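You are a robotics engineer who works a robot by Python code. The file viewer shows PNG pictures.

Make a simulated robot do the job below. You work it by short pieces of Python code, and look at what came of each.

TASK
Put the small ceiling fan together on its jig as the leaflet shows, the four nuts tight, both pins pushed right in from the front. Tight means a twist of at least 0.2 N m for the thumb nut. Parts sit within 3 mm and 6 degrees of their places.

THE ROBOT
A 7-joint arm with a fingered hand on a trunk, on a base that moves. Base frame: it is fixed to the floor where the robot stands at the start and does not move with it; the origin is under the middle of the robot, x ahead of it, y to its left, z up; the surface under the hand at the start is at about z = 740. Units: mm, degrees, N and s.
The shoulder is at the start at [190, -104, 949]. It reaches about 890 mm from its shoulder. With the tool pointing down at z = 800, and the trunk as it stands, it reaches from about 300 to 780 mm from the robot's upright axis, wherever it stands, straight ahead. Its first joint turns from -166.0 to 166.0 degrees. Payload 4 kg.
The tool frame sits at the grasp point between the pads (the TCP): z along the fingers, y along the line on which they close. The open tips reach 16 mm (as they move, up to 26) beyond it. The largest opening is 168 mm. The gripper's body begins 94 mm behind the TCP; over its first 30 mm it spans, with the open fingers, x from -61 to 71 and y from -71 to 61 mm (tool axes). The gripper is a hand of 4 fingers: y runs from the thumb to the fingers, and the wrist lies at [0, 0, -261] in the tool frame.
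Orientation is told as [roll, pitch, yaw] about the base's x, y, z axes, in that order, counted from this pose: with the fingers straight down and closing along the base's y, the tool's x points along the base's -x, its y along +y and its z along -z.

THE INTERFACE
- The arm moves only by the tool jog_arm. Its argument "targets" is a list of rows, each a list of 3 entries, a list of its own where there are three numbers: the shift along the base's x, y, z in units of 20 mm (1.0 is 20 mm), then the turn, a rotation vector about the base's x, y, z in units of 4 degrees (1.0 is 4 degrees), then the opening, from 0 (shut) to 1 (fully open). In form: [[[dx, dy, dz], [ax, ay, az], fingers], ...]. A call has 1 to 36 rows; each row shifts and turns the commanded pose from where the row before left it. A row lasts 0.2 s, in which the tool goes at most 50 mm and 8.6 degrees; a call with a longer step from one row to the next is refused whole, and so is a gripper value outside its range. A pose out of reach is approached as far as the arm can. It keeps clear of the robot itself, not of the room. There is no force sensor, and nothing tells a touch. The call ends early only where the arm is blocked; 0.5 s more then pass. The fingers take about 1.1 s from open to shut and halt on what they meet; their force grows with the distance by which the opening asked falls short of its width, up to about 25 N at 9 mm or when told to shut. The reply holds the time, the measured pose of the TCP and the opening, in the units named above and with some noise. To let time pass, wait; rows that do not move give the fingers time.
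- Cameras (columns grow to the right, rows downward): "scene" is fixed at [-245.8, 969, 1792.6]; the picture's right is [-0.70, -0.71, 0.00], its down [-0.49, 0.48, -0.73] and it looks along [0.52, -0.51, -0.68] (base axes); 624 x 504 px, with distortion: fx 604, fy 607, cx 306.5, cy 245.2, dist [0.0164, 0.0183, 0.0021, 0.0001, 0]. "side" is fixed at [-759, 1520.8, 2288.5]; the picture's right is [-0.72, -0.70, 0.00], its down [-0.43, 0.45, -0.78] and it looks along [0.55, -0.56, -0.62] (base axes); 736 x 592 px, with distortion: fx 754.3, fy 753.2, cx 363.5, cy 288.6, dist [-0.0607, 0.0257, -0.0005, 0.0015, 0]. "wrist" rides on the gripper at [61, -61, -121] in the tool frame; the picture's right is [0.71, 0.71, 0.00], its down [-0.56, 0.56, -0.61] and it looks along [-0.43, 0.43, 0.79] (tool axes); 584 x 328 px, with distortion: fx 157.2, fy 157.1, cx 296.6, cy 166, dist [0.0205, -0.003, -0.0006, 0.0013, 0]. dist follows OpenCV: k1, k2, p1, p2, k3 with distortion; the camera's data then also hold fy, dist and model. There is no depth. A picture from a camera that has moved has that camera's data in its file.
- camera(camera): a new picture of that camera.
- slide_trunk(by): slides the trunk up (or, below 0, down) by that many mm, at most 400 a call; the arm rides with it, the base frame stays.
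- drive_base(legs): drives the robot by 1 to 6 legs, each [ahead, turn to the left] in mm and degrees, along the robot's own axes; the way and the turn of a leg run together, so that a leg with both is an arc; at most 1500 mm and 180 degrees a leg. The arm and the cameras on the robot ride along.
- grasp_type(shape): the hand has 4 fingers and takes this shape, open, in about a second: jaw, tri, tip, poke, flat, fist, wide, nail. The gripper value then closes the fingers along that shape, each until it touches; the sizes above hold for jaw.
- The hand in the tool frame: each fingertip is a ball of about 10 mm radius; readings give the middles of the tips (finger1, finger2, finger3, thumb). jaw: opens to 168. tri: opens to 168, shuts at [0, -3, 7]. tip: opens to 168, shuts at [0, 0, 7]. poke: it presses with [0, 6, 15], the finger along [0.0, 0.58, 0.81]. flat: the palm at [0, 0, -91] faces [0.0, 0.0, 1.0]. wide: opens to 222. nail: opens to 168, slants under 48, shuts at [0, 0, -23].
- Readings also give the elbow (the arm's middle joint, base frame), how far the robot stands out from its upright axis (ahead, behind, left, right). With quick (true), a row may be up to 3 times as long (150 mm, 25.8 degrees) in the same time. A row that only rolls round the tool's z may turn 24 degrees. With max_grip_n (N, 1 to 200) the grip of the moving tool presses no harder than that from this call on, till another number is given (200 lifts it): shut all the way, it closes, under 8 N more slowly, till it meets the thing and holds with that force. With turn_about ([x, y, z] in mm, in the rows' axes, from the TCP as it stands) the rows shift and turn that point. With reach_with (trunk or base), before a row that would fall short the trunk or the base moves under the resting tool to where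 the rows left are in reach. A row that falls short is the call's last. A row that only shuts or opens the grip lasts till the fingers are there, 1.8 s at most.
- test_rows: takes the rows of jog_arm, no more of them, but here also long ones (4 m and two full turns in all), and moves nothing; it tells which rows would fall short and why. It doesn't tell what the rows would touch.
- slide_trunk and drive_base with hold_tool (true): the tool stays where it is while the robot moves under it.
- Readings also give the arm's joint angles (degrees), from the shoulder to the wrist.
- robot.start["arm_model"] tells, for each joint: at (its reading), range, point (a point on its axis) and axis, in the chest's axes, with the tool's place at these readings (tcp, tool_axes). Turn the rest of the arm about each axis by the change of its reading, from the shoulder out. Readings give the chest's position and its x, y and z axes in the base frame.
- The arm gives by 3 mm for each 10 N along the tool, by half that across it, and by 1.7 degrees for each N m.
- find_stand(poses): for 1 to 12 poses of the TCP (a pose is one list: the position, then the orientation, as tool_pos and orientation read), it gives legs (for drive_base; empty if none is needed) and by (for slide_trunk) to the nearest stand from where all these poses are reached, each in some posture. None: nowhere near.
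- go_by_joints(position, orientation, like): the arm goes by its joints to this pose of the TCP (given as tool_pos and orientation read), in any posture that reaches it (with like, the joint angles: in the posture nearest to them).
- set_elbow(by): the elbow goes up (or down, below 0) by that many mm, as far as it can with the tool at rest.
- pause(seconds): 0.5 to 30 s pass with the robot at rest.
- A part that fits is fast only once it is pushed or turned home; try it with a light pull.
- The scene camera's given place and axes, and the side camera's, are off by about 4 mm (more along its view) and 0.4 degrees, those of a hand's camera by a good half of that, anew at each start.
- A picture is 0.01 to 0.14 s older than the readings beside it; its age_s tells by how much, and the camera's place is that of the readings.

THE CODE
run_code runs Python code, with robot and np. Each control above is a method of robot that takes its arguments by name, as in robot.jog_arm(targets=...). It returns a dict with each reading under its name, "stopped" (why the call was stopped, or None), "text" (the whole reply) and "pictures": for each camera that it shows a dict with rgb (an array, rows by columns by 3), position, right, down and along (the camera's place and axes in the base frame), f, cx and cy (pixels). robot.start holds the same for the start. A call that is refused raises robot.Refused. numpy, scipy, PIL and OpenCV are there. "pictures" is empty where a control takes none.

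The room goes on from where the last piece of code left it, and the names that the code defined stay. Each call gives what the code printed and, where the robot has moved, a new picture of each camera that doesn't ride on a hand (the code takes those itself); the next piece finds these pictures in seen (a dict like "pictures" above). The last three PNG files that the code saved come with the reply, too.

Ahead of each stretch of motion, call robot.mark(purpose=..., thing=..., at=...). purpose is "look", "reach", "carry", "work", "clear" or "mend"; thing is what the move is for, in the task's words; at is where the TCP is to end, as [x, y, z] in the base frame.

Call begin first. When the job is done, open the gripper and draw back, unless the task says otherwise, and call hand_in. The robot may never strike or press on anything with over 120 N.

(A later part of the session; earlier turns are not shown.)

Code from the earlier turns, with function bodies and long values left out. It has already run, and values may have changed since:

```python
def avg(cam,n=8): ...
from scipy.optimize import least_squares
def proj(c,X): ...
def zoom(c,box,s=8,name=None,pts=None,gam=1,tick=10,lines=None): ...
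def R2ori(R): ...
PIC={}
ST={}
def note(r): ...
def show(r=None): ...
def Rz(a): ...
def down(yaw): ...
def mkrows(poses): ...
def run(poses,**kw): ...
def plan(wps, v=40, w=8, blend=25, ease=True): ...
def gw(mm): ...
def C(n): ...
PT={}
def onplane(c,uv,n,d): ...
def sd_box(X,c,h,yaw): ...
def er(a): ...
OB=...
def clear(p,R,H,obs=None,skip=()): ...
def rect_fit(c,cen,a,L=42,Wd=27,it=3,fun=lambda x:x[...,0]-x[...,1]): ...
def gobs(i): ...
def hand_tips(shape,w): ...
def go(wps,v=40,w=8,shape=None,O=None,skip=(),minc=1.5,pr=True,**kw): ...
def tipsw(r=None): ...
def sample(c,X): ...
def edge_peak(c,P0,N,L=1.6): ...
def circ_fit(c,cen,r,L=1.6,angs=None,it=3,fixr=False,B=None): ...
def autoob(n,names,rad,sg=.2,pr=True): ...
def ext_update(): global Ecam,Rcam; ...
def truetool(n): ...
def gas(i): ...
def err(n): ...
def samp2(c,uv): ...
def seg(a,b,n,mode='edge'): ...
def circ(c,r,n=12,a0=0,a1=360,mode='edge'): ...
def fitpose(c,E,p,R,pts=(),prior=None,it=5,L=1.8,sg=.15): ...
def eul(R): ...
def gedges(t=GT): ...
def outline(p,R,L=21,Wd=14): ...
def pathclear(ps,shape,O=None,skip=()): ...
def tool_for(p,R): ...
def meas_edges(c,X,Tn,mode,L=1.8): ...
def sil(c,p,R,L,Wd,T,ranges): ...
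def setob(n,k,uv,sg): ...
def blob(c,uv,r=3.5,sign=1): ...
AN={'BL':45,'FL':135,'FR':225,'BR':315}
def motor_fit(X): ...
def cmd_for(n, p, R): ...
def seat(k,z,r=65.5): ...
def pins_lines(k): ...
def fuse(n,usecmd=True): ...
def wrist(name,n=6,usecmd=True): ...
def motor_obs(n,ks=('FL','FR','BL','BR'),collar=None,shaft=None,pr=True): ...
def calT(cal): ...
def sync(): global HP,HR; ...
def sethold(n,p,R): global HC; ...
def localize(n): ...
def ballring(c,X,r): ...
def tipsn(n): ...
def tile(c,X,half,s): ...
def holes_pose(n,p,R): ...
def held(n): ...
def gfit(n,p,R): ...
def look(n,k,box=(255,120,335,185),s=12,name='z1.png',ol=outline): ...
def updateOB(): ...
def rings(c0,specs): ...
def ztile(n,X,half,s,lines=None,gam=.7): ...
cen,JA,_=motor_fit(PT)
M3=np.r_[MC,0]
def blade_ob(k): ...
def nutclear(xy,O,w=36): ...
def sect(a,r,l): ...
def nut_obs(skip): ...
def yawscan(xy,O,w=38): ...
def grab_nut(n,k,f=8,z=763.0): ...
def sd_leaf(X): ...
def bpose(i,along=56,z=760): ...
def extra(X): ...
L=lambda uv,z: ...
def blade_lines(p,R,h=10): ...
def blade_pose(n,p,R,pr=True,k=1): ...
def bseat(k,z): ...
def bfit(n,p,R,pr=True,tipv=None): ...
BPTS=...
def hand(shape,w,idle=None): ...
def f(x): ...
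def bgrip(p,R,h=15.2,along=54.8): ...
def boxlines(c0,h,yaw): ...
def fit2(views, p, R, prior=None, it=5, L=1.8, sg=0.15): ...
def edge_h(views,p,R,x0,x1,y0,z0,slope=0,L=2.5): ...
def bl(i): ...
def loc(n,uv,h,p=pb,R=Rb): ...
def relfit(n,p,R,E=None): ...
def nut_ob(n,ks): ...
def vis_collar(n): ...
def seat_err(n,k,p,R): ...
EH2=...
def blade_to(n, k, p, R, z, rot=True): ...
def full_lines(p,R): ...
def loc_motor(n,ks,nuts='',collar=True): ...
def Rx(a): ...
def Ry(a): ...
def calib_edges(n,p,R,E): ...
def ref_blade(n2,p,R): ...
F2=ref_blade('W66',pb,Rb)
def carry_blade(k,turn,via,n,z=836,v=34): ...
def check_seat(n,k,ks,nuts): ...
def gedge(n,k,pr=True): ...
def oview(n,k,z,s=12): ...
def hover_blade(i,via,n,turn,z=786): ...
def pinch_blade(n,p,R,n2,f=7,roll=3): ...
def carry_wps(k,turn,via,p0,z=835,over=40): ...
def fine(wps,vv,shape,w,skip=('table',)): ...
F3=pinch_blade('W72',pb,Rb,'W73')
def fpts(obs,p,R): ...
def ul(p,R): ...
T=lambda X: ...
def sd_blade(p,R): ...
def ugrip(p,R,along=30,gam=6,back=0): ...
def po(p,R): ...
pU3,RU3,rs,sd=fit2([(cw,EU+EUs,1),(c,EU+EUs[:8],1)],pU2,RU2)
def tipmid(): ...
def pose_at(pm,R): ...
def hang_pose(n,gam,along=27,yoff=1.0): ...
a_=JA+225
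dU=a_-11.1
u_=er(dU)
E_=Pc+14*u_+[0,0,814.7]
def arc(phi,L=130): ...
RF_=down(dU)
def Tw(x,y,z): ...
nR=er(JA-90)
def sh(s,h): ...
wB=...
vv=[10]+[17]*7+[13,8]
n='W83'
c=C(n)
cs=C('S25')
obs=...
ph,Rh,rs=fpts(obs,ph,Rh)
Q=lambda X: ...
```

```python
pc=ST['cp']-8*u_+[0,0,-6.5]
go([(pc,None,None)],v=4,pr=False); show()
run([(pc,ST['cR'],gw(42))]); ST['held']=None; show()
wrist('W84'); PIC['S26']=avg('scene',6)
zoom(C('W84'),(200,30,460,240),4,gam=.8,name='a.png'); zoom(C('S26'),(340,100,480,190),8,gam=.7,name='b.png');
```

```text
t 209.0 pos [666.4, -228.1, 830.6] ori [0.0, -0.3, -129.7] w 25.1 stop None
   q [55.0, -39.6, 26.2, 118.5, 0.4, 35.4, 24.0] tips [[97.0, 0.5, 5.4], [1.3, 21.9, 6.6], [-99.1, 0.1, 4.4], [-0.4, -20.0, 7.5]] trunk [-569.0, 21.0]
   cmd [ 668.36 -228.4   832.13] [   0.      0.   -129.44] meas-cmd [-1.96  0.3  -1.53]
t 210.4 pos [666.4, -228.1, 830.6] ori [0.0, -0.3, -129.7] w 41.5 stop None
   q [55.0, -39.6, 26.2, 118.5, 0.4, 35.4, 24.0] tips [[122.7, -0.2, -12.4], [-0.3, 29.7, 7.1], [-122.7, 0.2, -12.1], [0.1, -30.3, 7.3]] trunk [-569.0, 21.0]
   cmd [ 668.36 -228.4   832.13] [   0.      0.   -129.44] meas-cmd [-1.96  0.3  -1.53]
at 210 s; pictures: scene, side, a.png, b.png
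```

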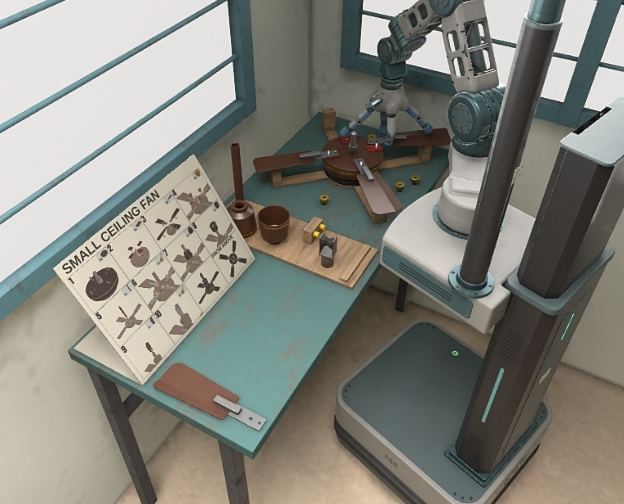

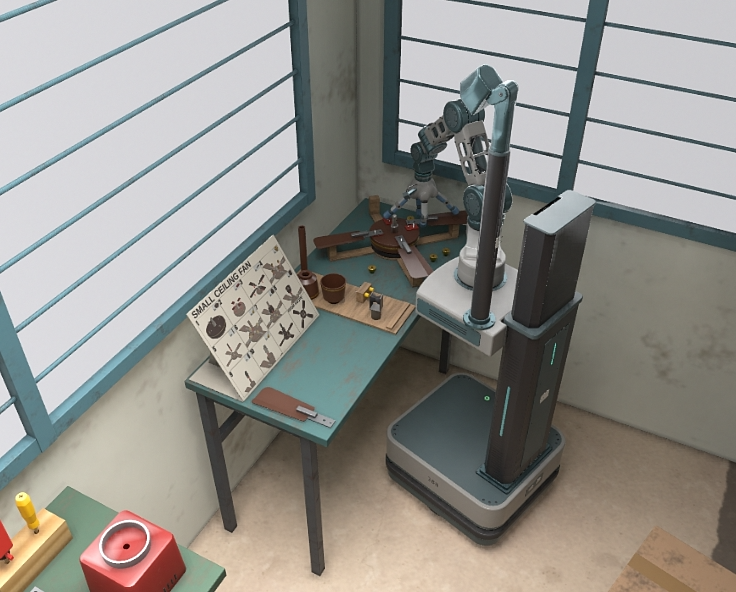

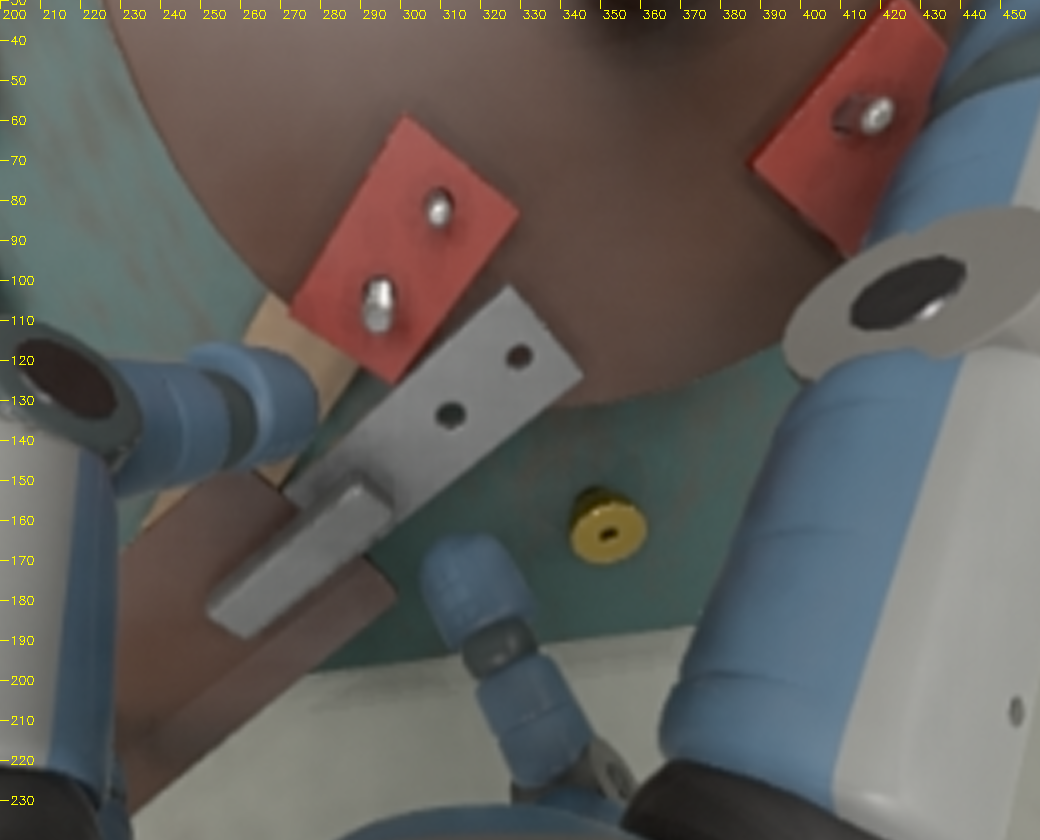

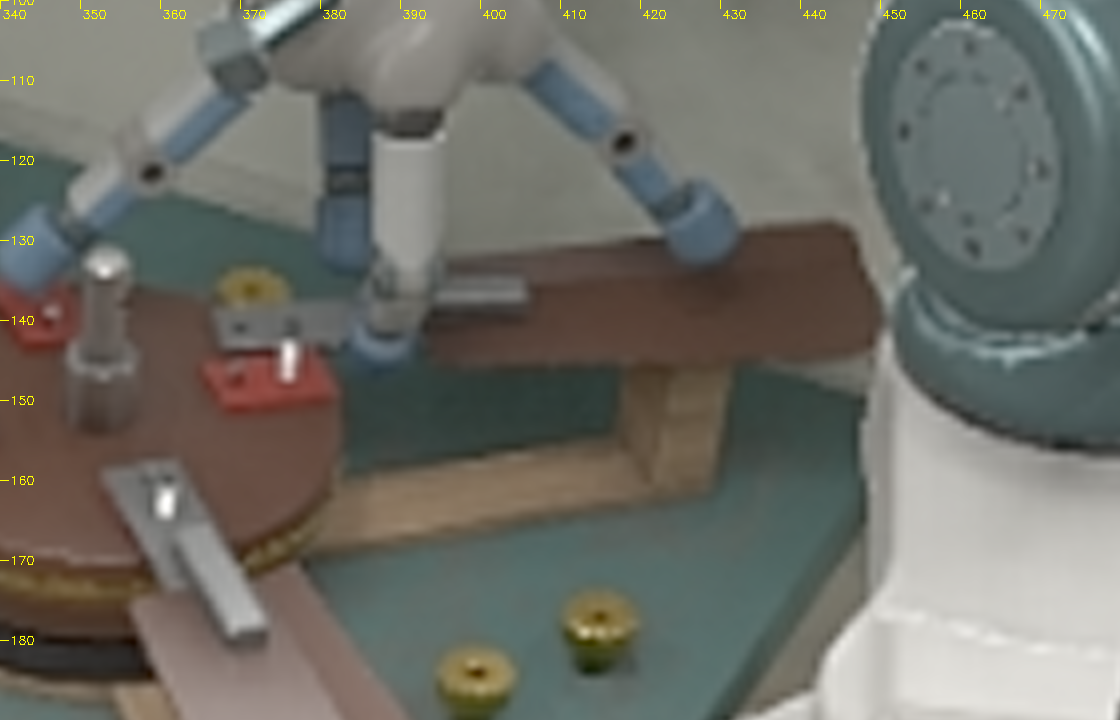

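```python
n='W84'; motor_obs(n,ks=('FR','BR')); nut_ob(n,'D'); localize(n)
c=C(n); cs=C('S26')
p_=M3+Rz(a_)@[86,29,0]+[0,0,814.3]; R_=Rz(dU)@Ry(-1.5)
obs=[(c,(-20,0,0),(329.8,119),.3),(c,(0,0,0),(312.6,133.6),.3),(c,(-27.6,-13.75,0),(327.2,101),.5),(c,(-27.6,13.75,0),(346,123.8),.5)]
pV,RV,rs,sd=fit2([(c,seg((-24,13.75,0),(15,13.75,0),10)+seg((-24,-13.75,0),(35,-13.75,0),12)+seg((-27.63,-11,0),(-27.63,11,0),8)+circ((0,0,0),3.8,12)+circ((-20,0,0),3.08,12)+seg((30,7,10),(80,7,10),8),1)],*fpts(obs,p_,R_)[:2] if False else (p_,R_),L=3,prior=lambda pp,RR:np.r_[((pp+RR@[-25,0,-3.6])[2]-810.7)/.2,((pp+RR@[130,0,-3.6])[2]-814.6)/.2,eul(RR)[0]/.2]); print(Q(pV),eul(RV),rs)
zoom(c,(200,60,420,240),5,gam=.8,lines=full_lines(pV,RV),name='a.png')
# flap edge from several views, each with its own known blade pose
def edge_multi(VS,x0,x1,y0,z0,slope=.06,L=3.5):
    y,z=y0,z0; xs=np.linspace(x0,x1,8); Tn=np.tile([1,slope,0],(8,1))
    for it in range(5):
        M=[(c,p,R)+meas_edges(c,np.c_[xs,y+slope*(xs-x0),np.full(8,z)]@R.T+p,Tn@R.T,['edge']*8,L if it<2 else 1.8) for c,p,R in VS]
        f=lambda v:np.concatenate([((proj(c,np.c_[xs,v[0]+slope*(xs-x0),np.full(8,v[1])]@R.T+p)-q)*n).sum(1) for c,p,R,q,n in M])
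        s=least_squares(f,[y,z],loss='soft_l1',f_scale=.2); y,z=s.x
    return round(y,2),round(z,2),s.fun.reshape(-1,8).mean(1).round(2)
print('flap, upper edge',edge_multi([(C('W84'),pV,RV),(C('W66'),F2[0],F2[1]),(C('W73'),F3[0],F3[1]),(C('W51'),)+bl(2)],52,85,31,4))
print('flap, lower edge',edge_multi([(C('W75'),pU3,RU3),(C('W76'),pU3,RU3),(C('W77'),pU3,RU3)],52,85,31,1))
print('right, lower edge',edge_multi([(C('W75'),pU3,RU3),(C('W76'),pU3,RU3),(C('W77'),pU3,RU3)],52,85,-30,-3,-.06))
print('flap far',edge_multi([(C('W84'),pV,RV),(C('W66'),F2[0],F2[1]),(C('W51'),)+bl(2)],105,135,34,4))
```

```text
W84 [('FR', array([-0.48, -1.1 ])), ('BR', array([ 0.05, -1.2 ]))]
  nut D [-0.74  0.66] 13.68 0.28
W84 dp [ 0.38 -0.61 -0.02  0.01  0.01 -0.01] res [ 0.1  0.1 -0.  -0.   0.2  0. ] err [-0.12 -0.29 -0.9 ]
[ 85.   29.1 815. ] [   0.03   -1.42 -129.87] 0.29624314819079217
flap, upper edge (np.float64(31.67), np.float64(4.02), array([-0.64,  0.04, -0.  ,  0.09]))
flap, lower edge (np.float64(31.36), np.float64(3.46), array([ 0.03, -0.32,  0.34]))
right, lower edge (np.float64(-30.32), np.float64(-2.74), array([ 0.01, -0.25,  0.55]))
flap far (np.float64(34.32), np.float64(4.04), array([-0.57,  0.02,  0.15]))
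at 210 s; pictures: a.png
```

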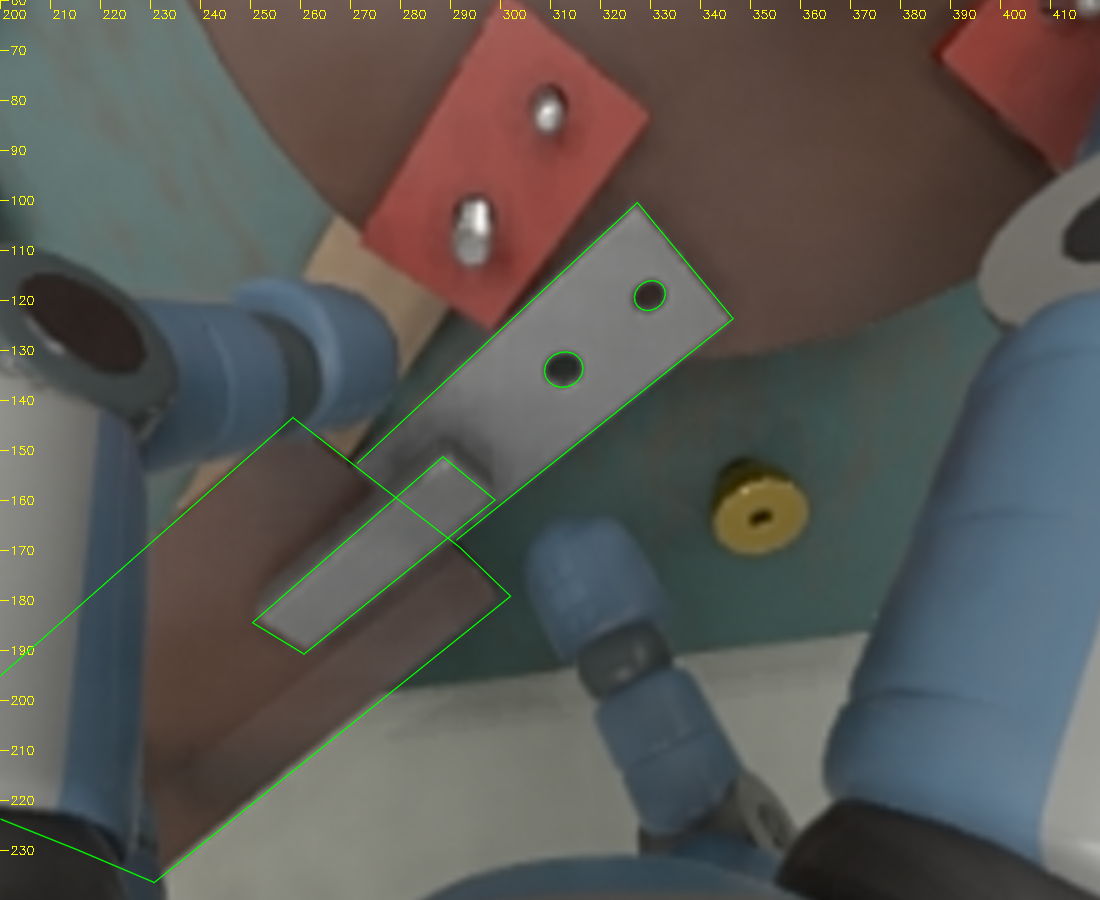

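```python
def egrip(p,R,along=98,h=-5.0,roll=1.0): Rg=R@Rx(roll)@down(-45); return p+R@[along,0.5,h]-Rg@[0,0,7],Rg
OB['fallen']=sd_blade(pV,RV)
pg,Rg=egrip(pV,RV); print(pg,R2ori(Rg),clear(pg,Rg,hand('jaw',126))[:4],clear(pg,Rg,hand('jaw',168))[:3])
p0=ST['cp'].copy()
wps=[(p0+[-3,-3,16],None,gw(60)),(pg+[0,0,32],Rg,gw(126))]
go(wps,v=[12,20],shape='tip',minc=2); note(robot.grasp_type(shape='jaw')); ST['g']=1.0
go([(pg+[0,0,22],None,gw(126)),(pg+[0,0,.8],None,None)],v=[5,9],shape='jaw',minc=2); show()
n='W85'; wrist(n); c=C(n)
zoom(c,(130,0,460,260),4,gam=.8,lines=full_lines(pV,RV)+[ballring(c,x,10) for x in tipsn(n)],pts=[PT['d'+k] for k in AN],name='a.png'); print((tipsn(n)-pV)@RV)
```

```text
[ 621.77 -285.73  819.46] [   1.73   -0.27 -174.86] [(np.float64(4.1), 'fallen'), (np.float64(22.0), 'post2'), (np.float64(26.0), 'wallR'), (np.float64(26.3), 'motor')] [(np.float64(11.2), 'wallR'), (np.float64(14.3), 'motor'), (np.float64(15.2), 'fallen')]
clearance (np.float64(11.0), 'fallen', 0)
t 212.7 pos [620.8, -285.3, 851.4] ori [1.6, -0.6, -174.9] w 128.6 stop None
   q [58.1, -33.4, 19.9, 123.3, 2.2, 36.6, 58.9] tips [[123.8, -0.1, -12.2], [-0.7, 71.6, 7.2], [-123.5, 0.2, -12.8], [-0.4, -71.8, 6.8]] trunk [-569.0, 21.0]
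   cmd [ 621.77 -285.73  851.46] [   1.73   -0.27 -174.86] meas-cmd [-0.97  0.43 -0.06]
clearance (np.float64(4.2), 'fallen', 14)
t 215.4 pos [620.3, -286.7, 819.5] ori [1.8, -0.8, -174.8] w 125.8 stop None
   q [57.8, -32.8, 25.4, 123.7, 2.3, 30.8, 58.7] tips [[70.1, 0.0, 6.1], [-0.3, 70.0, 6.9], [-71.2, 0.5, 7.0], [-0.5, -72.5, 6.8]] trunk [-569.0, 21.0]
   cmd [ 621.77 -285.73  820.26] [   1.73   -0.27 -174.86] meas-cmd [-1.47 -0.97 -0.76]
t 215.4 pos [620.3, -286.7, 819.5] ori [1.8, -0.8, -174.8] w 125.8 stop None
   q [57.8, -32.8, 25.4, 123.7, 2.3, 30.8, 58.7] tips [[70.1, 0.0, 6.1], [-0.3, 70.0, 6.9], [-71.2, 0.5, 7.0], [-0.5, -72.5, 6.8]] trunk [-569.0, 21.0]
   cmd [ 621.77 -285.73  820.26] [   1.73   -0.27 -174.86] meas-cmd [-1.47 -0.97 -0.76]
[[ 49.41  50.13  -3.93]
 [148.69  49.98  -4.11]
 [149.81 -49.29  -5.29]
 [ 48.21 -51.04  -5.74]]
at 215 s; pictures: scene, side, a.png
```

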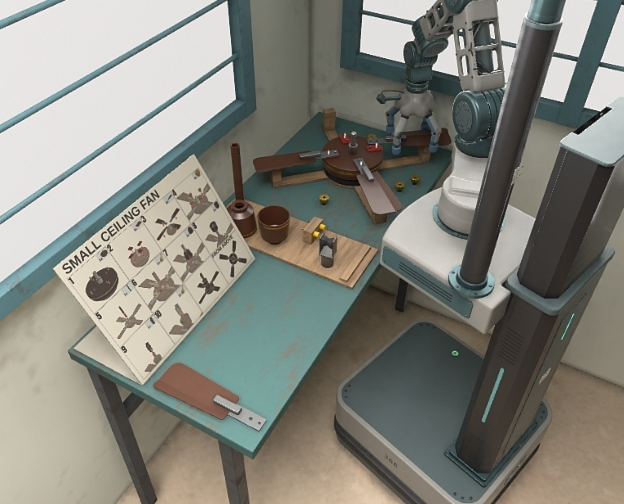

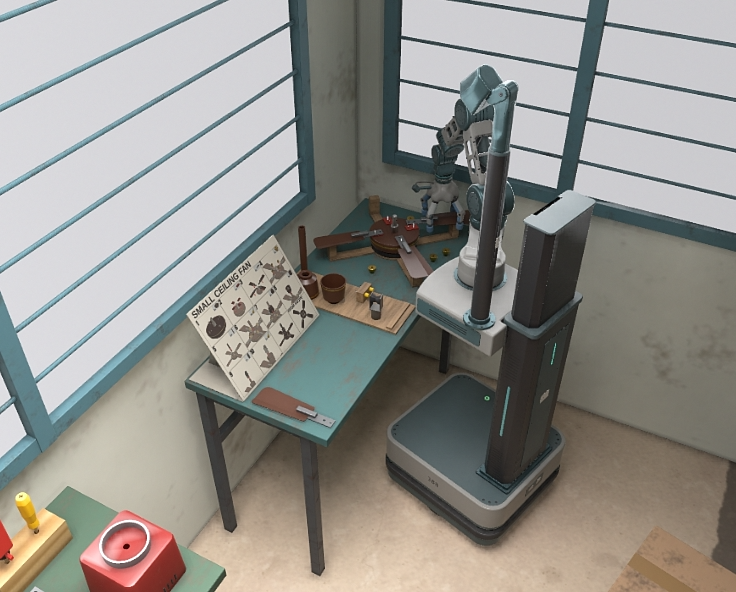

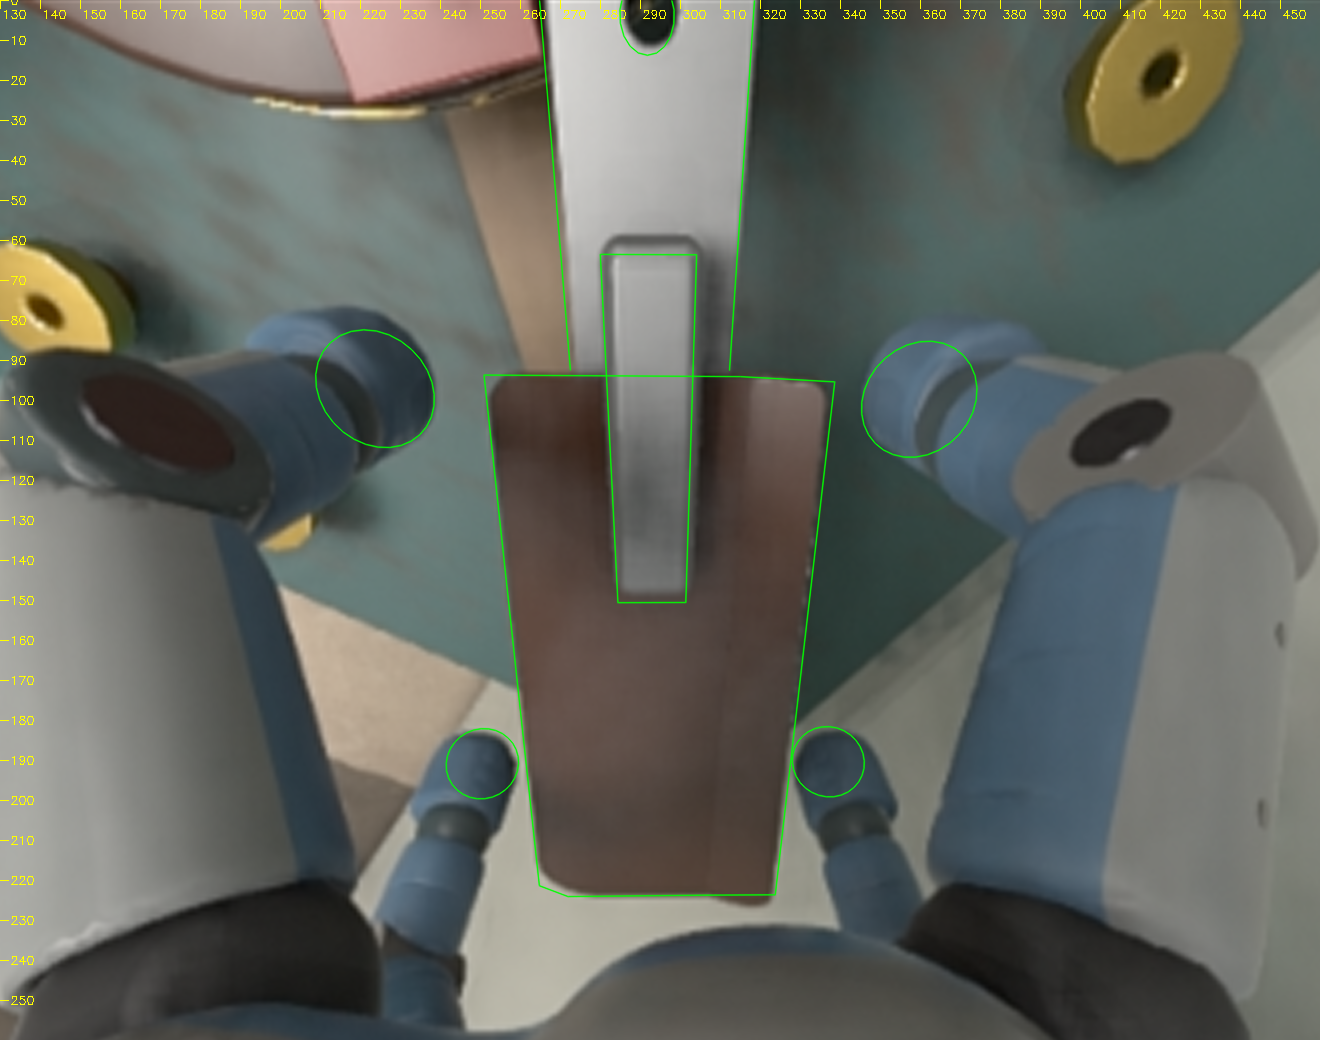

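```python
pc=ST['cp']-5*RV[:,0]+0.4*RV[:,1]
run([(pc,ST['cR'],ST['g'])]); run([(pc,ST['cR'],0.0)],max_grip_n=8); show(); note(robot.pause(seconds=1.0)); show()
n='W86'; wrist(n); c=C(n); print((tipsn(n)-pV)@RV)
EG=seg((-2,13.75,0),(40,13.75,0),10)+seg((-2,-13.75,0),(40,-13.75,0),10)+circ((0,0,0),3.8,16)+seg((70,-31,-.5),(120,-34,-.5),8)+seg((70,32.2,4),(120,35.2,4),8)+seg((44,-16,-.5),(44,-25,-.5),4)+seg((44,17,.3),(44,26,2.7),4)+seg((211.8,-20,-.5),(211.8,10,-.5),6)
zoom(c,(130,0,460,260),4,gam=.8,lines=full_lines(pV,RV)+[ballring(c,x,10) for x in tipsn(n)],name='a.png');
```

```text
t 218.4 pos [623.3, -283.2, 819.1] ori [1.8, -1.0, -174.9] w 82.9 stop None
   q [57.2, -32.9, 25.5, 123.5, 2.3, 31.0, 59.3] tips [[46.5, -0.1, 5.0], [0.3, 54.0, 6.0], [-54.7, -0.2, 7.0], [-0.2, -47.9, 5.9]] trunk [-569.0, 21.0]
   cmd [ 625.28 -282.15  820.14] [   1.73   -0.27 -174.86] meas-cmd [-1.98 -1.05 -1.04]
t 219.4 pos [623.7, -283.4, 818.9] ori [1.7, -0.9, -174.7] w 48.8 stop None
   q [57.2, -32.9, 25.5, 123.4, 2.3, 30.9, 59.3] tips [[24.0, 0.1, 3.2], [0.2, 31.2, 3.4], [-29.7, -0.6, 3.6], [0.5, -27.1, 3.9]] trunk [-569.0, 21.0]
   cmd [ 625.28 -282.15  820.14] [   1.73   -0.27 -174.86] meas-cmd [-1.58 -1.25 -1.24]
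[[ 77.25  17.52  -1.05]
 [116.06  22.77  -0.94]
 [114.82 -20.86  -1.6 ]
 [ 74.72 -18.33  -2.14]]
at 219 s; pictures: scene, side, a.png
```

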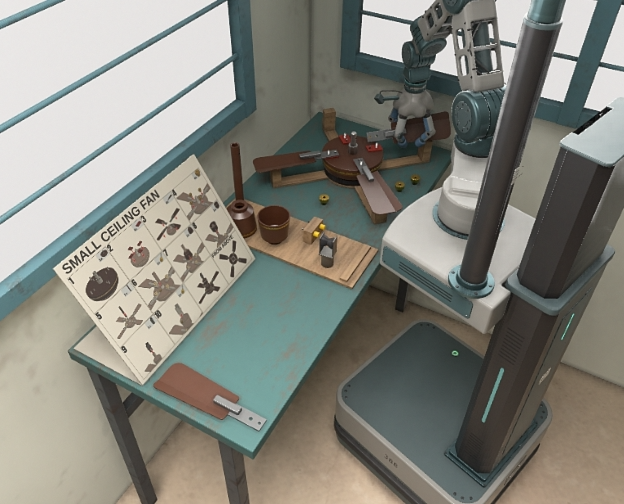

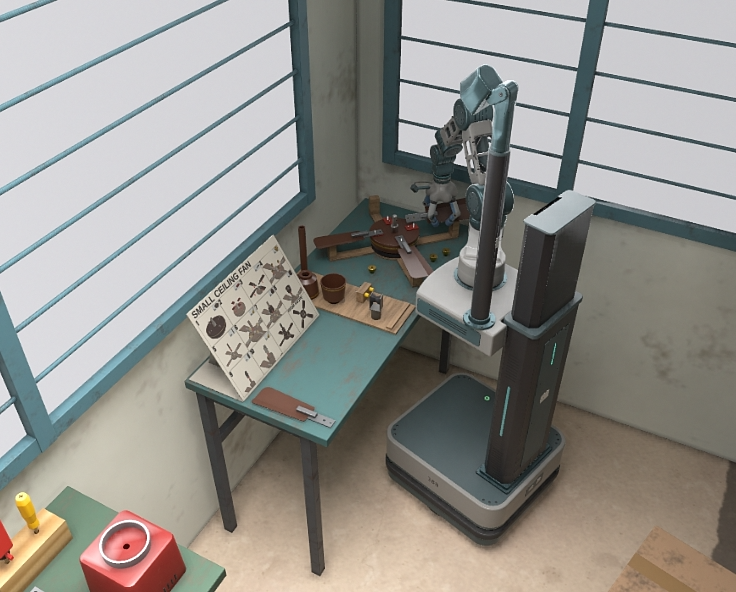

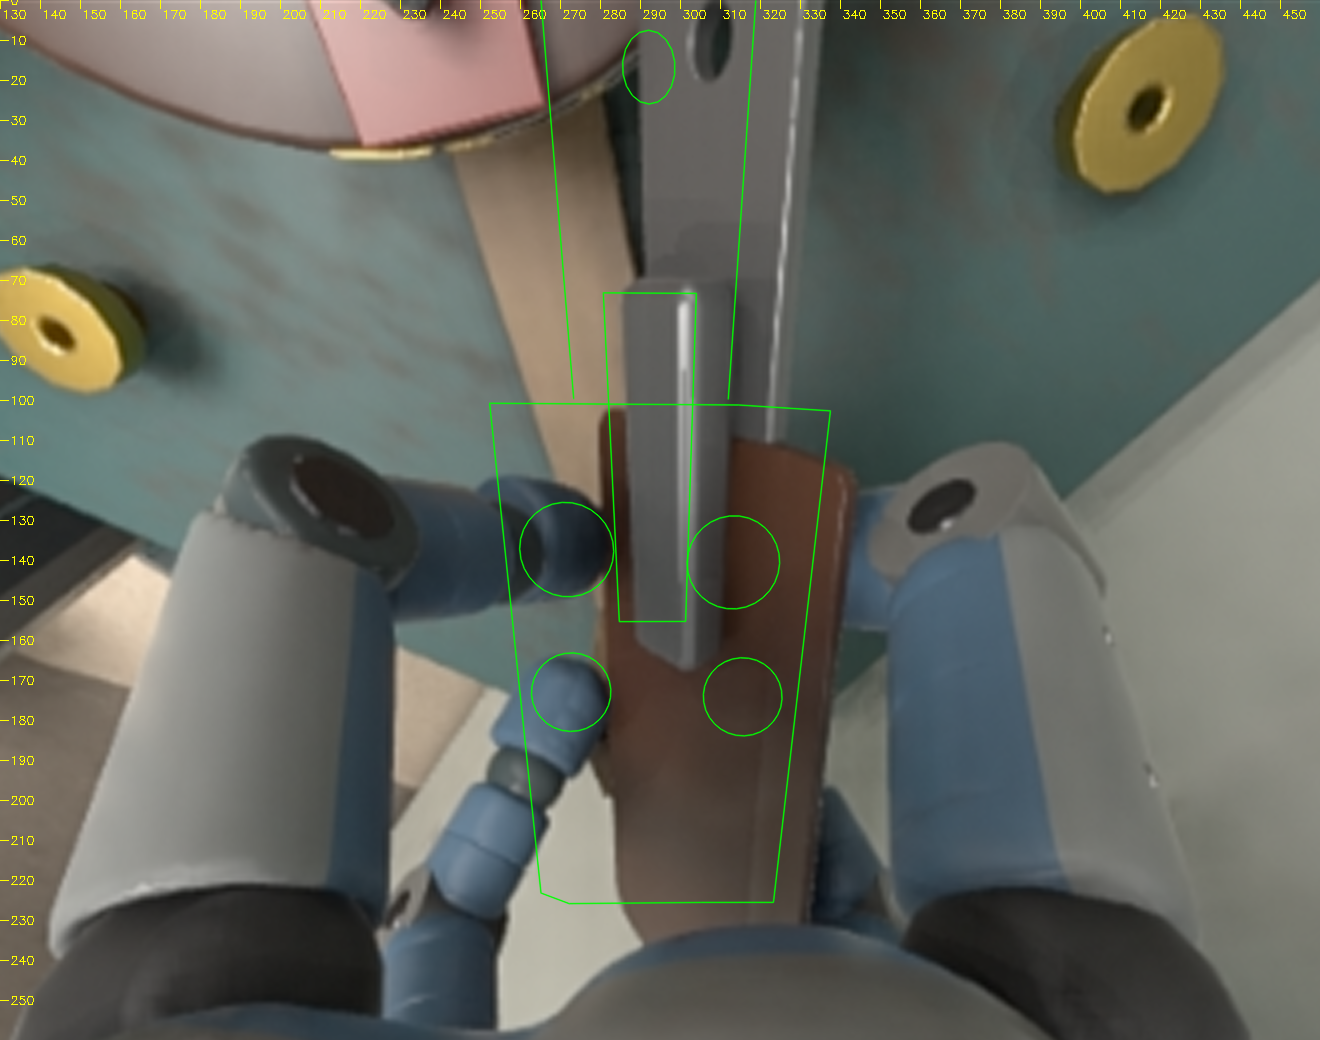

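```python
n='W86'; c=C(n); PIC['S27']=avg('scene',6); cs=C('S27')
obs=[(c,(0,0,0),(307.5,8),1),(c,(25,-7,10),(286,71),1),(c,(25,7,10),(302,71),1),(c,(84.5,-7,10),(289.3,160),.7),(c,(84.5,7,10),(301.5,167),.7),(c,(44,13.75,0),(322.5,111),.7),(c,(45,-29,-.5),(280.5,102),1),(c,(45,31,4),(342.5,118),1)]
pW,RW,rs=fpts(obs,pV+8*RV[:,1]+[0,0,15],RV@Rx(35)); print(rs,eul(RW))
for X in [(-27.6,-13.75,-3.6),(-27.6,13.75,-3.6),(0,0,0),(44,-30,-3),(140,-35,-3),(140,36,2)]: print(X,Q(pW+RW@np.array(X,float)))
print('tips',(tipsn(n)-pW)@RW)
zoom(cs,(340,90,480,180),9,gam=.7,lines=full_lines(pW,RW),name='b.png');
```

```text
[ 0.5  0.5 -0.5 -0.3  0.   0.4  0.4  0.2  0.2  0.9 -0.4 -3.  -0.1 -1.9 -0.   0.4] [  50.1    -6.6  -128.67]
(-27.6, -13.75, -3.6) [ 57.7  35.8 811. ]
(-27.6, 13.75, -3.6) [ 58.5  53.6 831.9]
(0, 0, 0) [ 84.3  37.1 826.9]
(44, -30, -3) [127.1  12.1 807.2]
(140, -35, -3) [220.8  -8.2 814.4]
(140, 36, 2) [221.7  34.  871.7]
tips [[ 77.96 -10.23 -19.08]
 [116.72 -10.   -24.67]
 [114.52 -38.32   8.47]
 [ 74.6  -33.79   7.87]]
at 219 s; pictures: b.png
```

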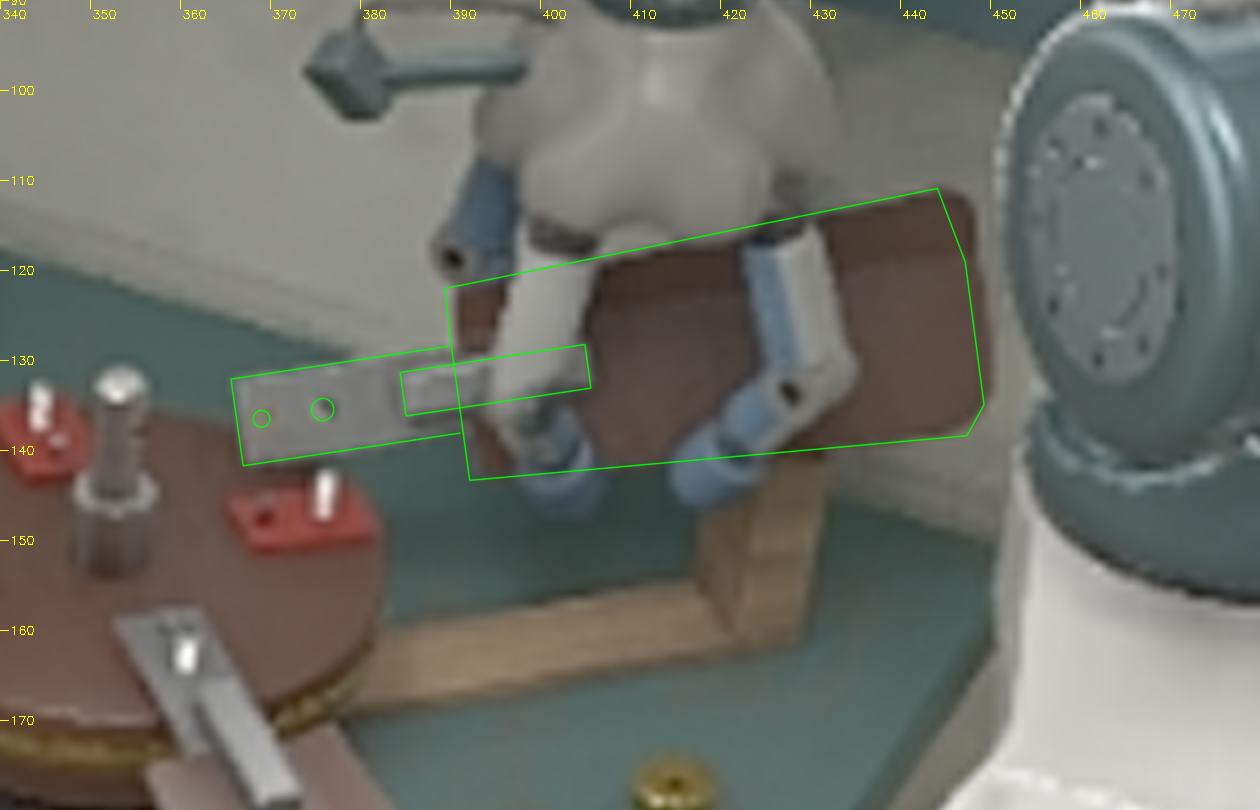

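```python
pc=ST['cp']-9*RV[:,1]-3*RV[:,0]; cR=Rz(-2)@ST['cR']
go([(pc,cR,None)],v=3,pr=False)
run([(pc,cR,gw(w)) for w in (50,56,63,70,77,84,91,98,105,112,119,126)]); show()
n='W87'; wrist(n); c=C(n); PIC['S28']=avg('scene',6)
zoom(c,(130,0,460,260),4,gam=.8,lines=full_lines(pV,RV),name='a.png'); zoom(C('S28'),(340,90,480,180),9,gam=.7,name='b.png');
```

```text
t 226.3 pos [620.7, -275.1, 819.8] ori [1.8, -0.8, -177.1] w 125.6 stop None
   q [56.5, -33.0, 24.4, 125.4, 2.3, 30.1, 62.5] tips [[72.3, 0.4, 6.7], [0.7, 72.4, 7.2], [-71.8, -0.4, 7.3], [-0.8, -72.8, 7.2]] trunk [-569.0, 21.0]
   cmd [ 620.3  -274.08  820.06] [   1.73   -0.27 -176.86] meas-cmd [ 0.4  -1.02 -0.26]
at 226 s; pictures: scene, side, a.png, b.png
```

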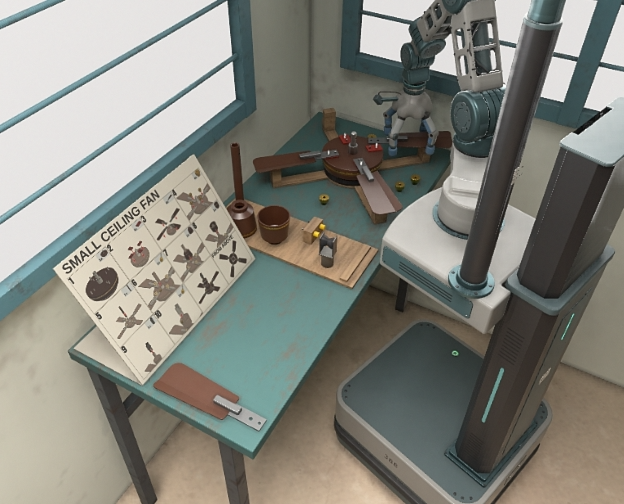

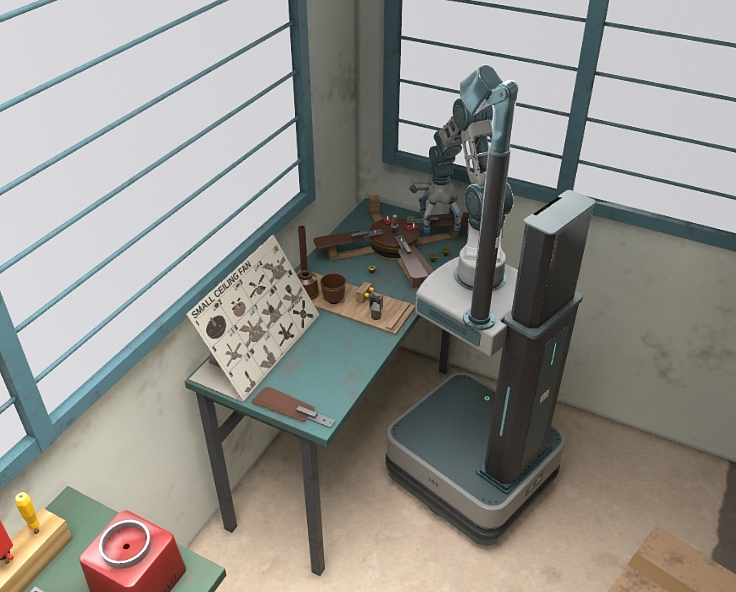

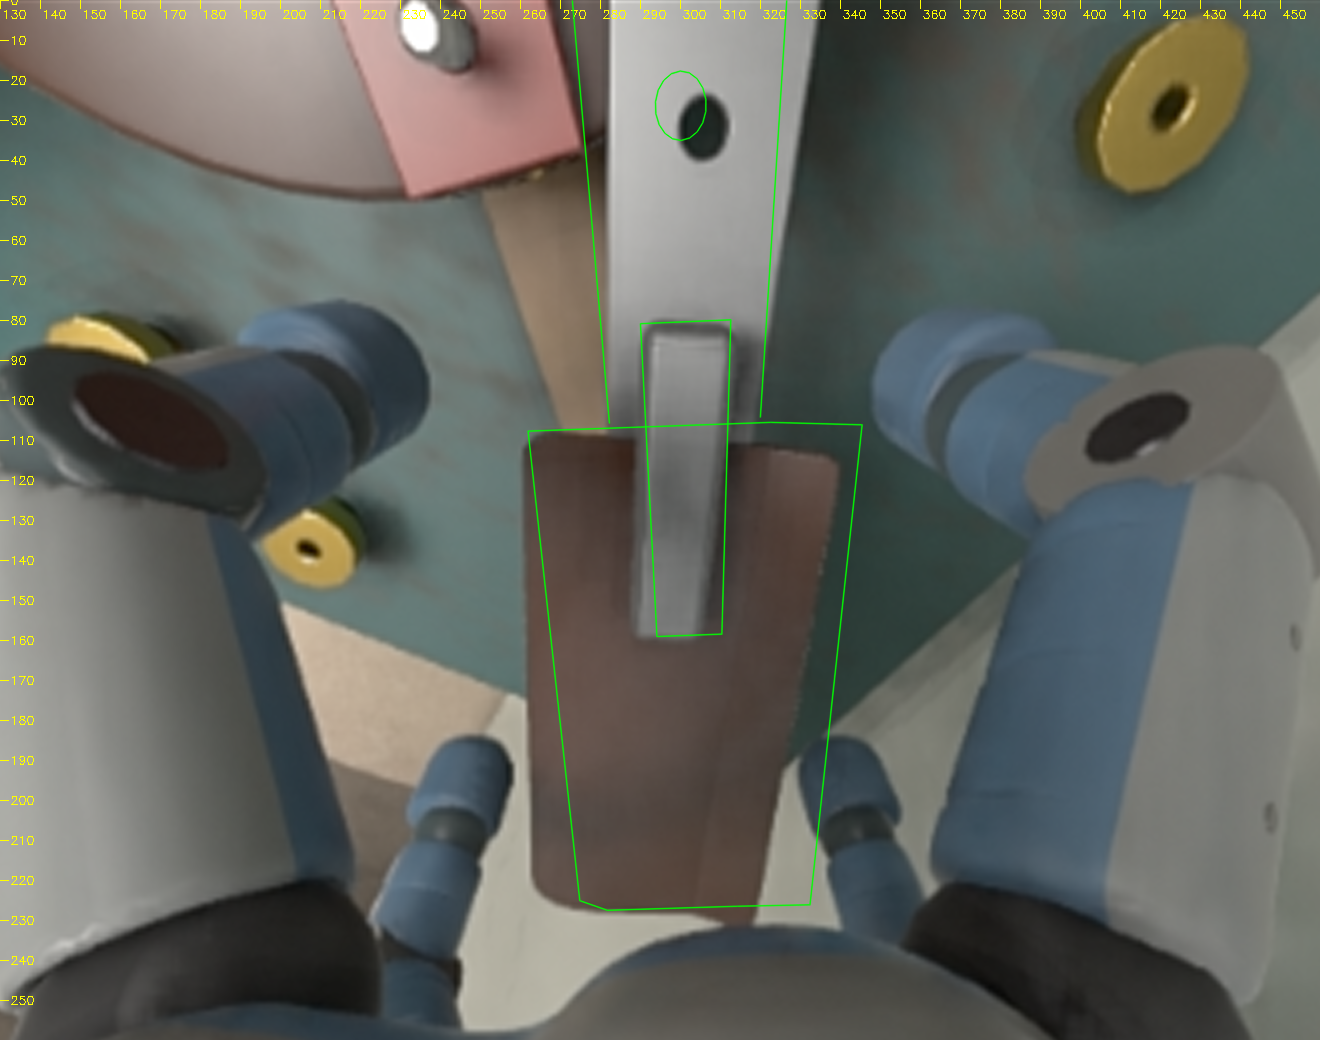

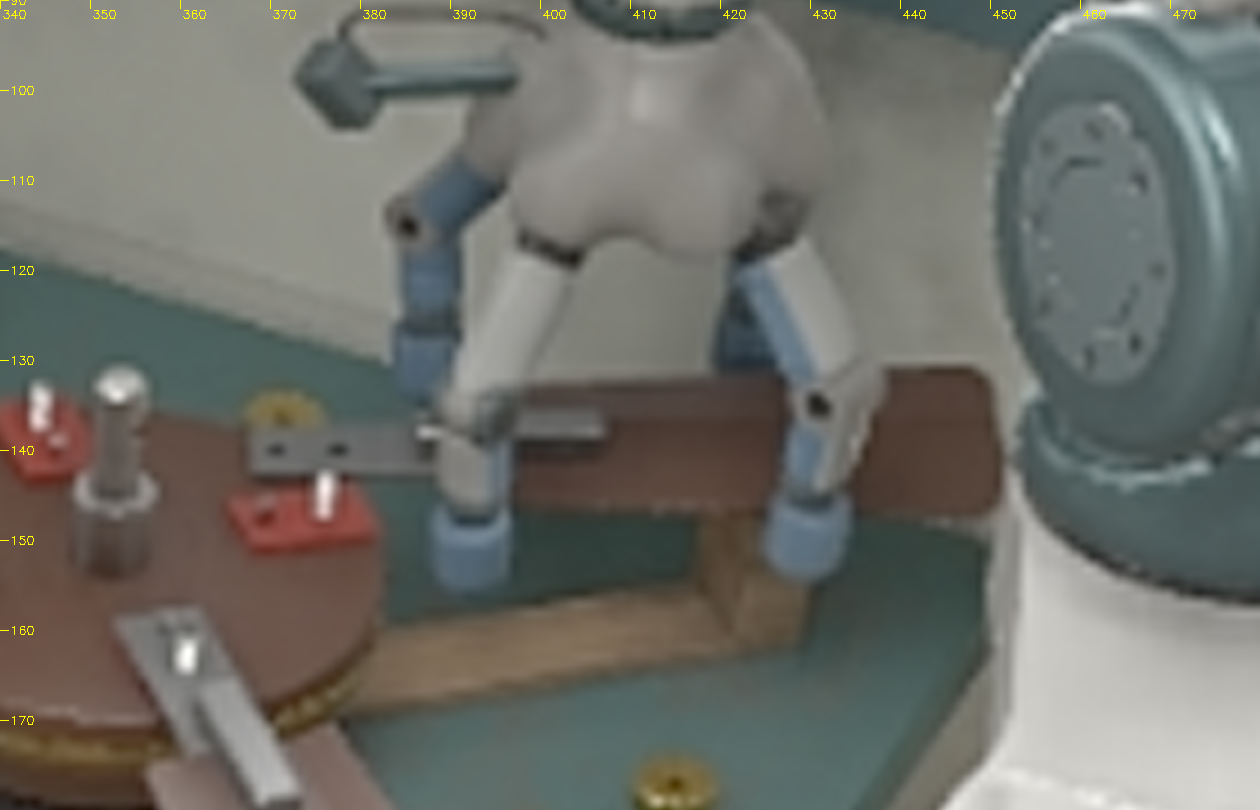

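```python
n='W87'; nut_ob(n,'DA'); localize(n); c=C(n); cs=C('S28')
obs=[(c,(0,0,0),(305.7,31.5),.4),(c,(84.5,-7,10),(288.7,159.3),.7),(c,(84.5,7,10),(304.7,160),.7),(c,(44,13.75,0),(318,111),.7),(c,(44,-13.75,0),(282.3,109),.7),(cs,(-20,0,0),(370.5,139.8),.5)]
pV,RV,rs=fpts(obs,pV,RV)
EG=seg((-8,13.75,0),(40,13.75,0),10)+seg((-8,-13.75,0),(40,-13.75,0),10)+circ((0,0,0),3.8,16)+seg((70,-31,-.5),(170,-37,-.5),10)+seg((70,32.2,4),(170,37.5,4),10)
pV,RV,rs,sd=fit2([(c,EG,1)],pV,RV,L=2.5,prior=lambda pp,RR:np.r_[((pp+RR@[-25,0,-3.6])[2]-810.9)/.05,((pp+RR@[130,0,-3.6])[2]-814.6)/.05,eul(RR)[0]/.05]); print(Q(pV),eul(RV),rs)
print('post corners in blade',[(RV.T@(M3+Rz(a_)@[r,l,0]+[0,0,814.6]-pV))[:2].round(0) for r,l in((215,-18),(215,18),(240,-18),(240,18))],'root',Q(pV+RV@[-27.6,0,0]))
OB['fallen']=sd_blade(pV,RV)
Rg=RV@Ry(.4)@down(-90); pg=pV+RV@[54.5,0.5,6.6]-Rg@[0,0,7]; print(pg,R2ori(Rg),clear(pg,Rg,hand('tipa',70),skip=('fallen',))[:4])
HP=np.array([0,-54.3,15.]); HR=down(-90).T; sv_=dict(ST); ST.update(cp=pg+[0,0,10],cR=Rg,obj=BPTS,held=58)
def hopBR():
    tp,tR=tool_for(*bseat('BR',836))
    return [(Tw(-100,-86,880),8,None),(Tw(-60,-70,903),24,None),(Tw(0,-66,905),28,None),(Tw(52,-72,903),26,None),(tp+[-4,3,36],15,None),(tp,tR,None)]
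wps=hopBR(); vv=[18,22,22,22,20,14]; print(len(plan(wps,v=vv,w=8)),fine(wps,vv,'tipc',58,skip=('fallen',))); P=plan(wps,v=vv); ST.update(sv_)
print(robot.test_rows(targets=mkrows([(pg+[0,0,30],Rg,.4),(pg,Rg,.4)]+P))['text'][:200])
```

```text
nut D [0.56 0.56] 13.33 0.16
  nut A [-0.27 -0.23] 12.94 0.98
W87 dp [-0.36 -0.22 -0.15  0.01 -0.01  0.03] res [ 0.   0.5 -0.1 -0.5] err [-0.02 -0.65 -0.65]
[ 88.6  31.6 815.1] [  -0.     -1.38 -135.53] 0.337774452893286
post corners in blade [array([135., -10.]), array([125.,  24.]), array([159.,  -3.]), array([149.,  32.])] root [ 62.2  39.8 814.4]
[ 646.49 -252.99  829.97] [  0.98  -0.   134.47] [(np.float64(9.4), 'motor'), (np.float64(18.3), 'wallR'), (np.float64(24.2), 'post2'), (np.float64(24.3), 'stud2')]
19 {'post2': 9.3, 'stud2': 8.3, 'wallR': 11.5, 'shaft': 5.9, 'stud3': 3.5}
every row is in reach
fingertips at the last pose, as now bent (base frame): [[844.0, -119.0, 843.0], [873.0, -217.0, 844.0], [775.0, -246.0, 844.0], [745.0, -148.0, 844.0]]
at 226 s; pictures: scene, side
```

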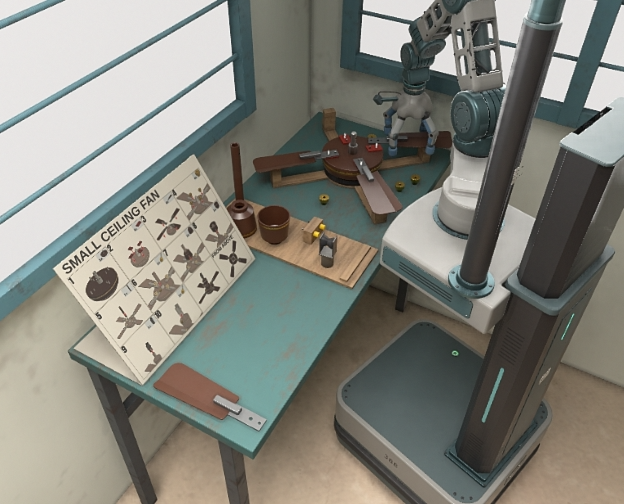

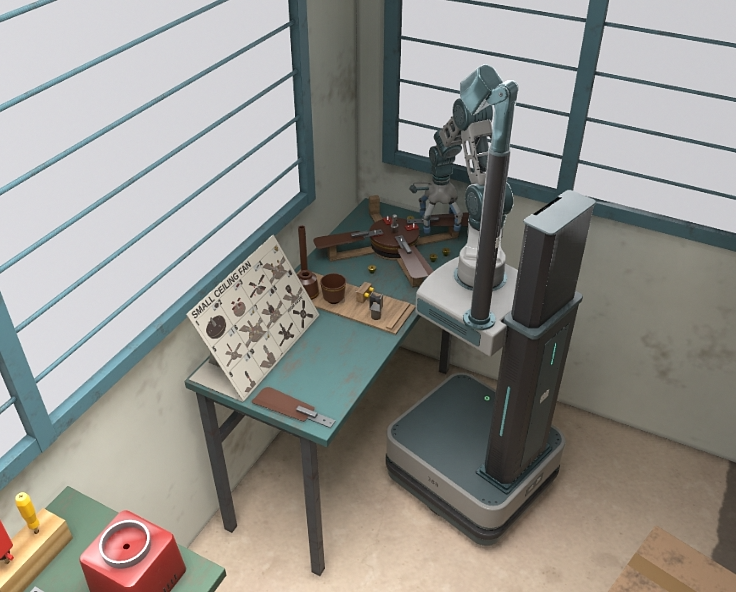

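```python
p0=ST['cp'].copy()
go([(p0+[0,0,26],None,None),(pg+[0,0,30],Rg,gw(140))],v=[14,16],w=8.3,shape='jaw',minc=1)
note(robot.grasp_type(shape='tip')); ST['g']=1.0
go([(pg+[0,0,26],None,gw(70)),(pg+[0,0,18],None,None)],v=[1.3,6],shape='tip',minc=1); show()
n='W88'; wrist(n); loc_motor(n,('FR','FL'),'D'); c=C(n)
pV,RV,rs,sd=fit2([(c,EH2+seg((50,-29.8,-.5),(80,-31.6,-.5),6),1)],pV,RV,L=2.5,prior=lambda pp,RR:np.r_[((pp+RR@[-25,0,-3.6])[2]-810.9)/.05,((pp+RR@[130,0,-3.6])[2]-814.6)/.05,eul(RR)[0]/.05]); print(Q(pV),eul(RV),rs)
zoom(c,(100,0,400,240),4,lines=full_lines(pV,RV),pts=[PT['d'+k] for k in AN],gam=.7,name='a.png');
```

```text
clearance (np.float64(4.8), 'fallen', 0)
t 228.5 pos [647.3, -254.0, 860.3] ori [1.2, -0.3, 133.9] w 141.7 stop None
   q [47.9, -24.8, 18.4, 123.1, 1.1, 39.3, 112.2] tips [[79.2, 0.1, 7.0], [0.1, 79.0, 7.1], [-79.2, -0.4, 6.5], [0.5, -79.5, 7.0]] trunk [-569.0, 21.0]
   cmd [ 646.49 -252.99  859.97] [  0.98  -0.   134.47] meas-cmd [ 0.81 -1.01  0.33]
clearance (np.float64(11.1), 'fallen', 14)
t 232.0 pos [645.9, -255.0, 848.5] ori [1.1, -0.3, 134.3] w 70.9 stop None
   q [47.9, -24.6, 20.1, 123.5, 1.1, 37.0, 111.9] tips [[124.0, -0.2, -11.7], [0.4, 46.3, 7.8], [-123.8, -0.3, -13.8], [0.2, -45.5, 7.4]] trunk [-569.0, 21.0]
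   cmd [ 646.49 -252.99  847.97] [  0.98  -0.   134.47] meas-cmd [-0.59 -2.01  0.53]
t 232.0 pos [645.9, -255.0, 848.5] ori [1.1, -0.3, 134.3] w 70.9 stop None
   q [47.9, -24.6, 20.1, 123.5, 1.1, 37.0, 111.9] tips [[124.0, -0.2, -11.7], [0.4, 46.3, 7.8], [-123.8, -0.3, -13.8], [0.2, -45.5, 7.4]] trunk [-569.0, 21.0]
   cmd [ 646.49 -252.99  847.97] [  0.98  -0.   134.47] meas-cmd [-0.59 -2.01  0.53]
W88 [('FR', array([-3.79, -0.5 ])), ('FL', array([ 0.27, -0.32])), ('collar', array([ 0.3 , -0.73]), np.float64(0.28))]
W88 dp [-0.1  -0.12  0.65 -0.01 -0.   -0.  ] res [ 3.9  0.1  0.1 -0.1 -0.2  0. ] err [-0.63 -0.9   0.84]
[ 89.3  32.2 815.1] [  -0.01   -1.38 -135.29] 0.34279372066974606
at 232 s; pictures: scene, side, a.png
```

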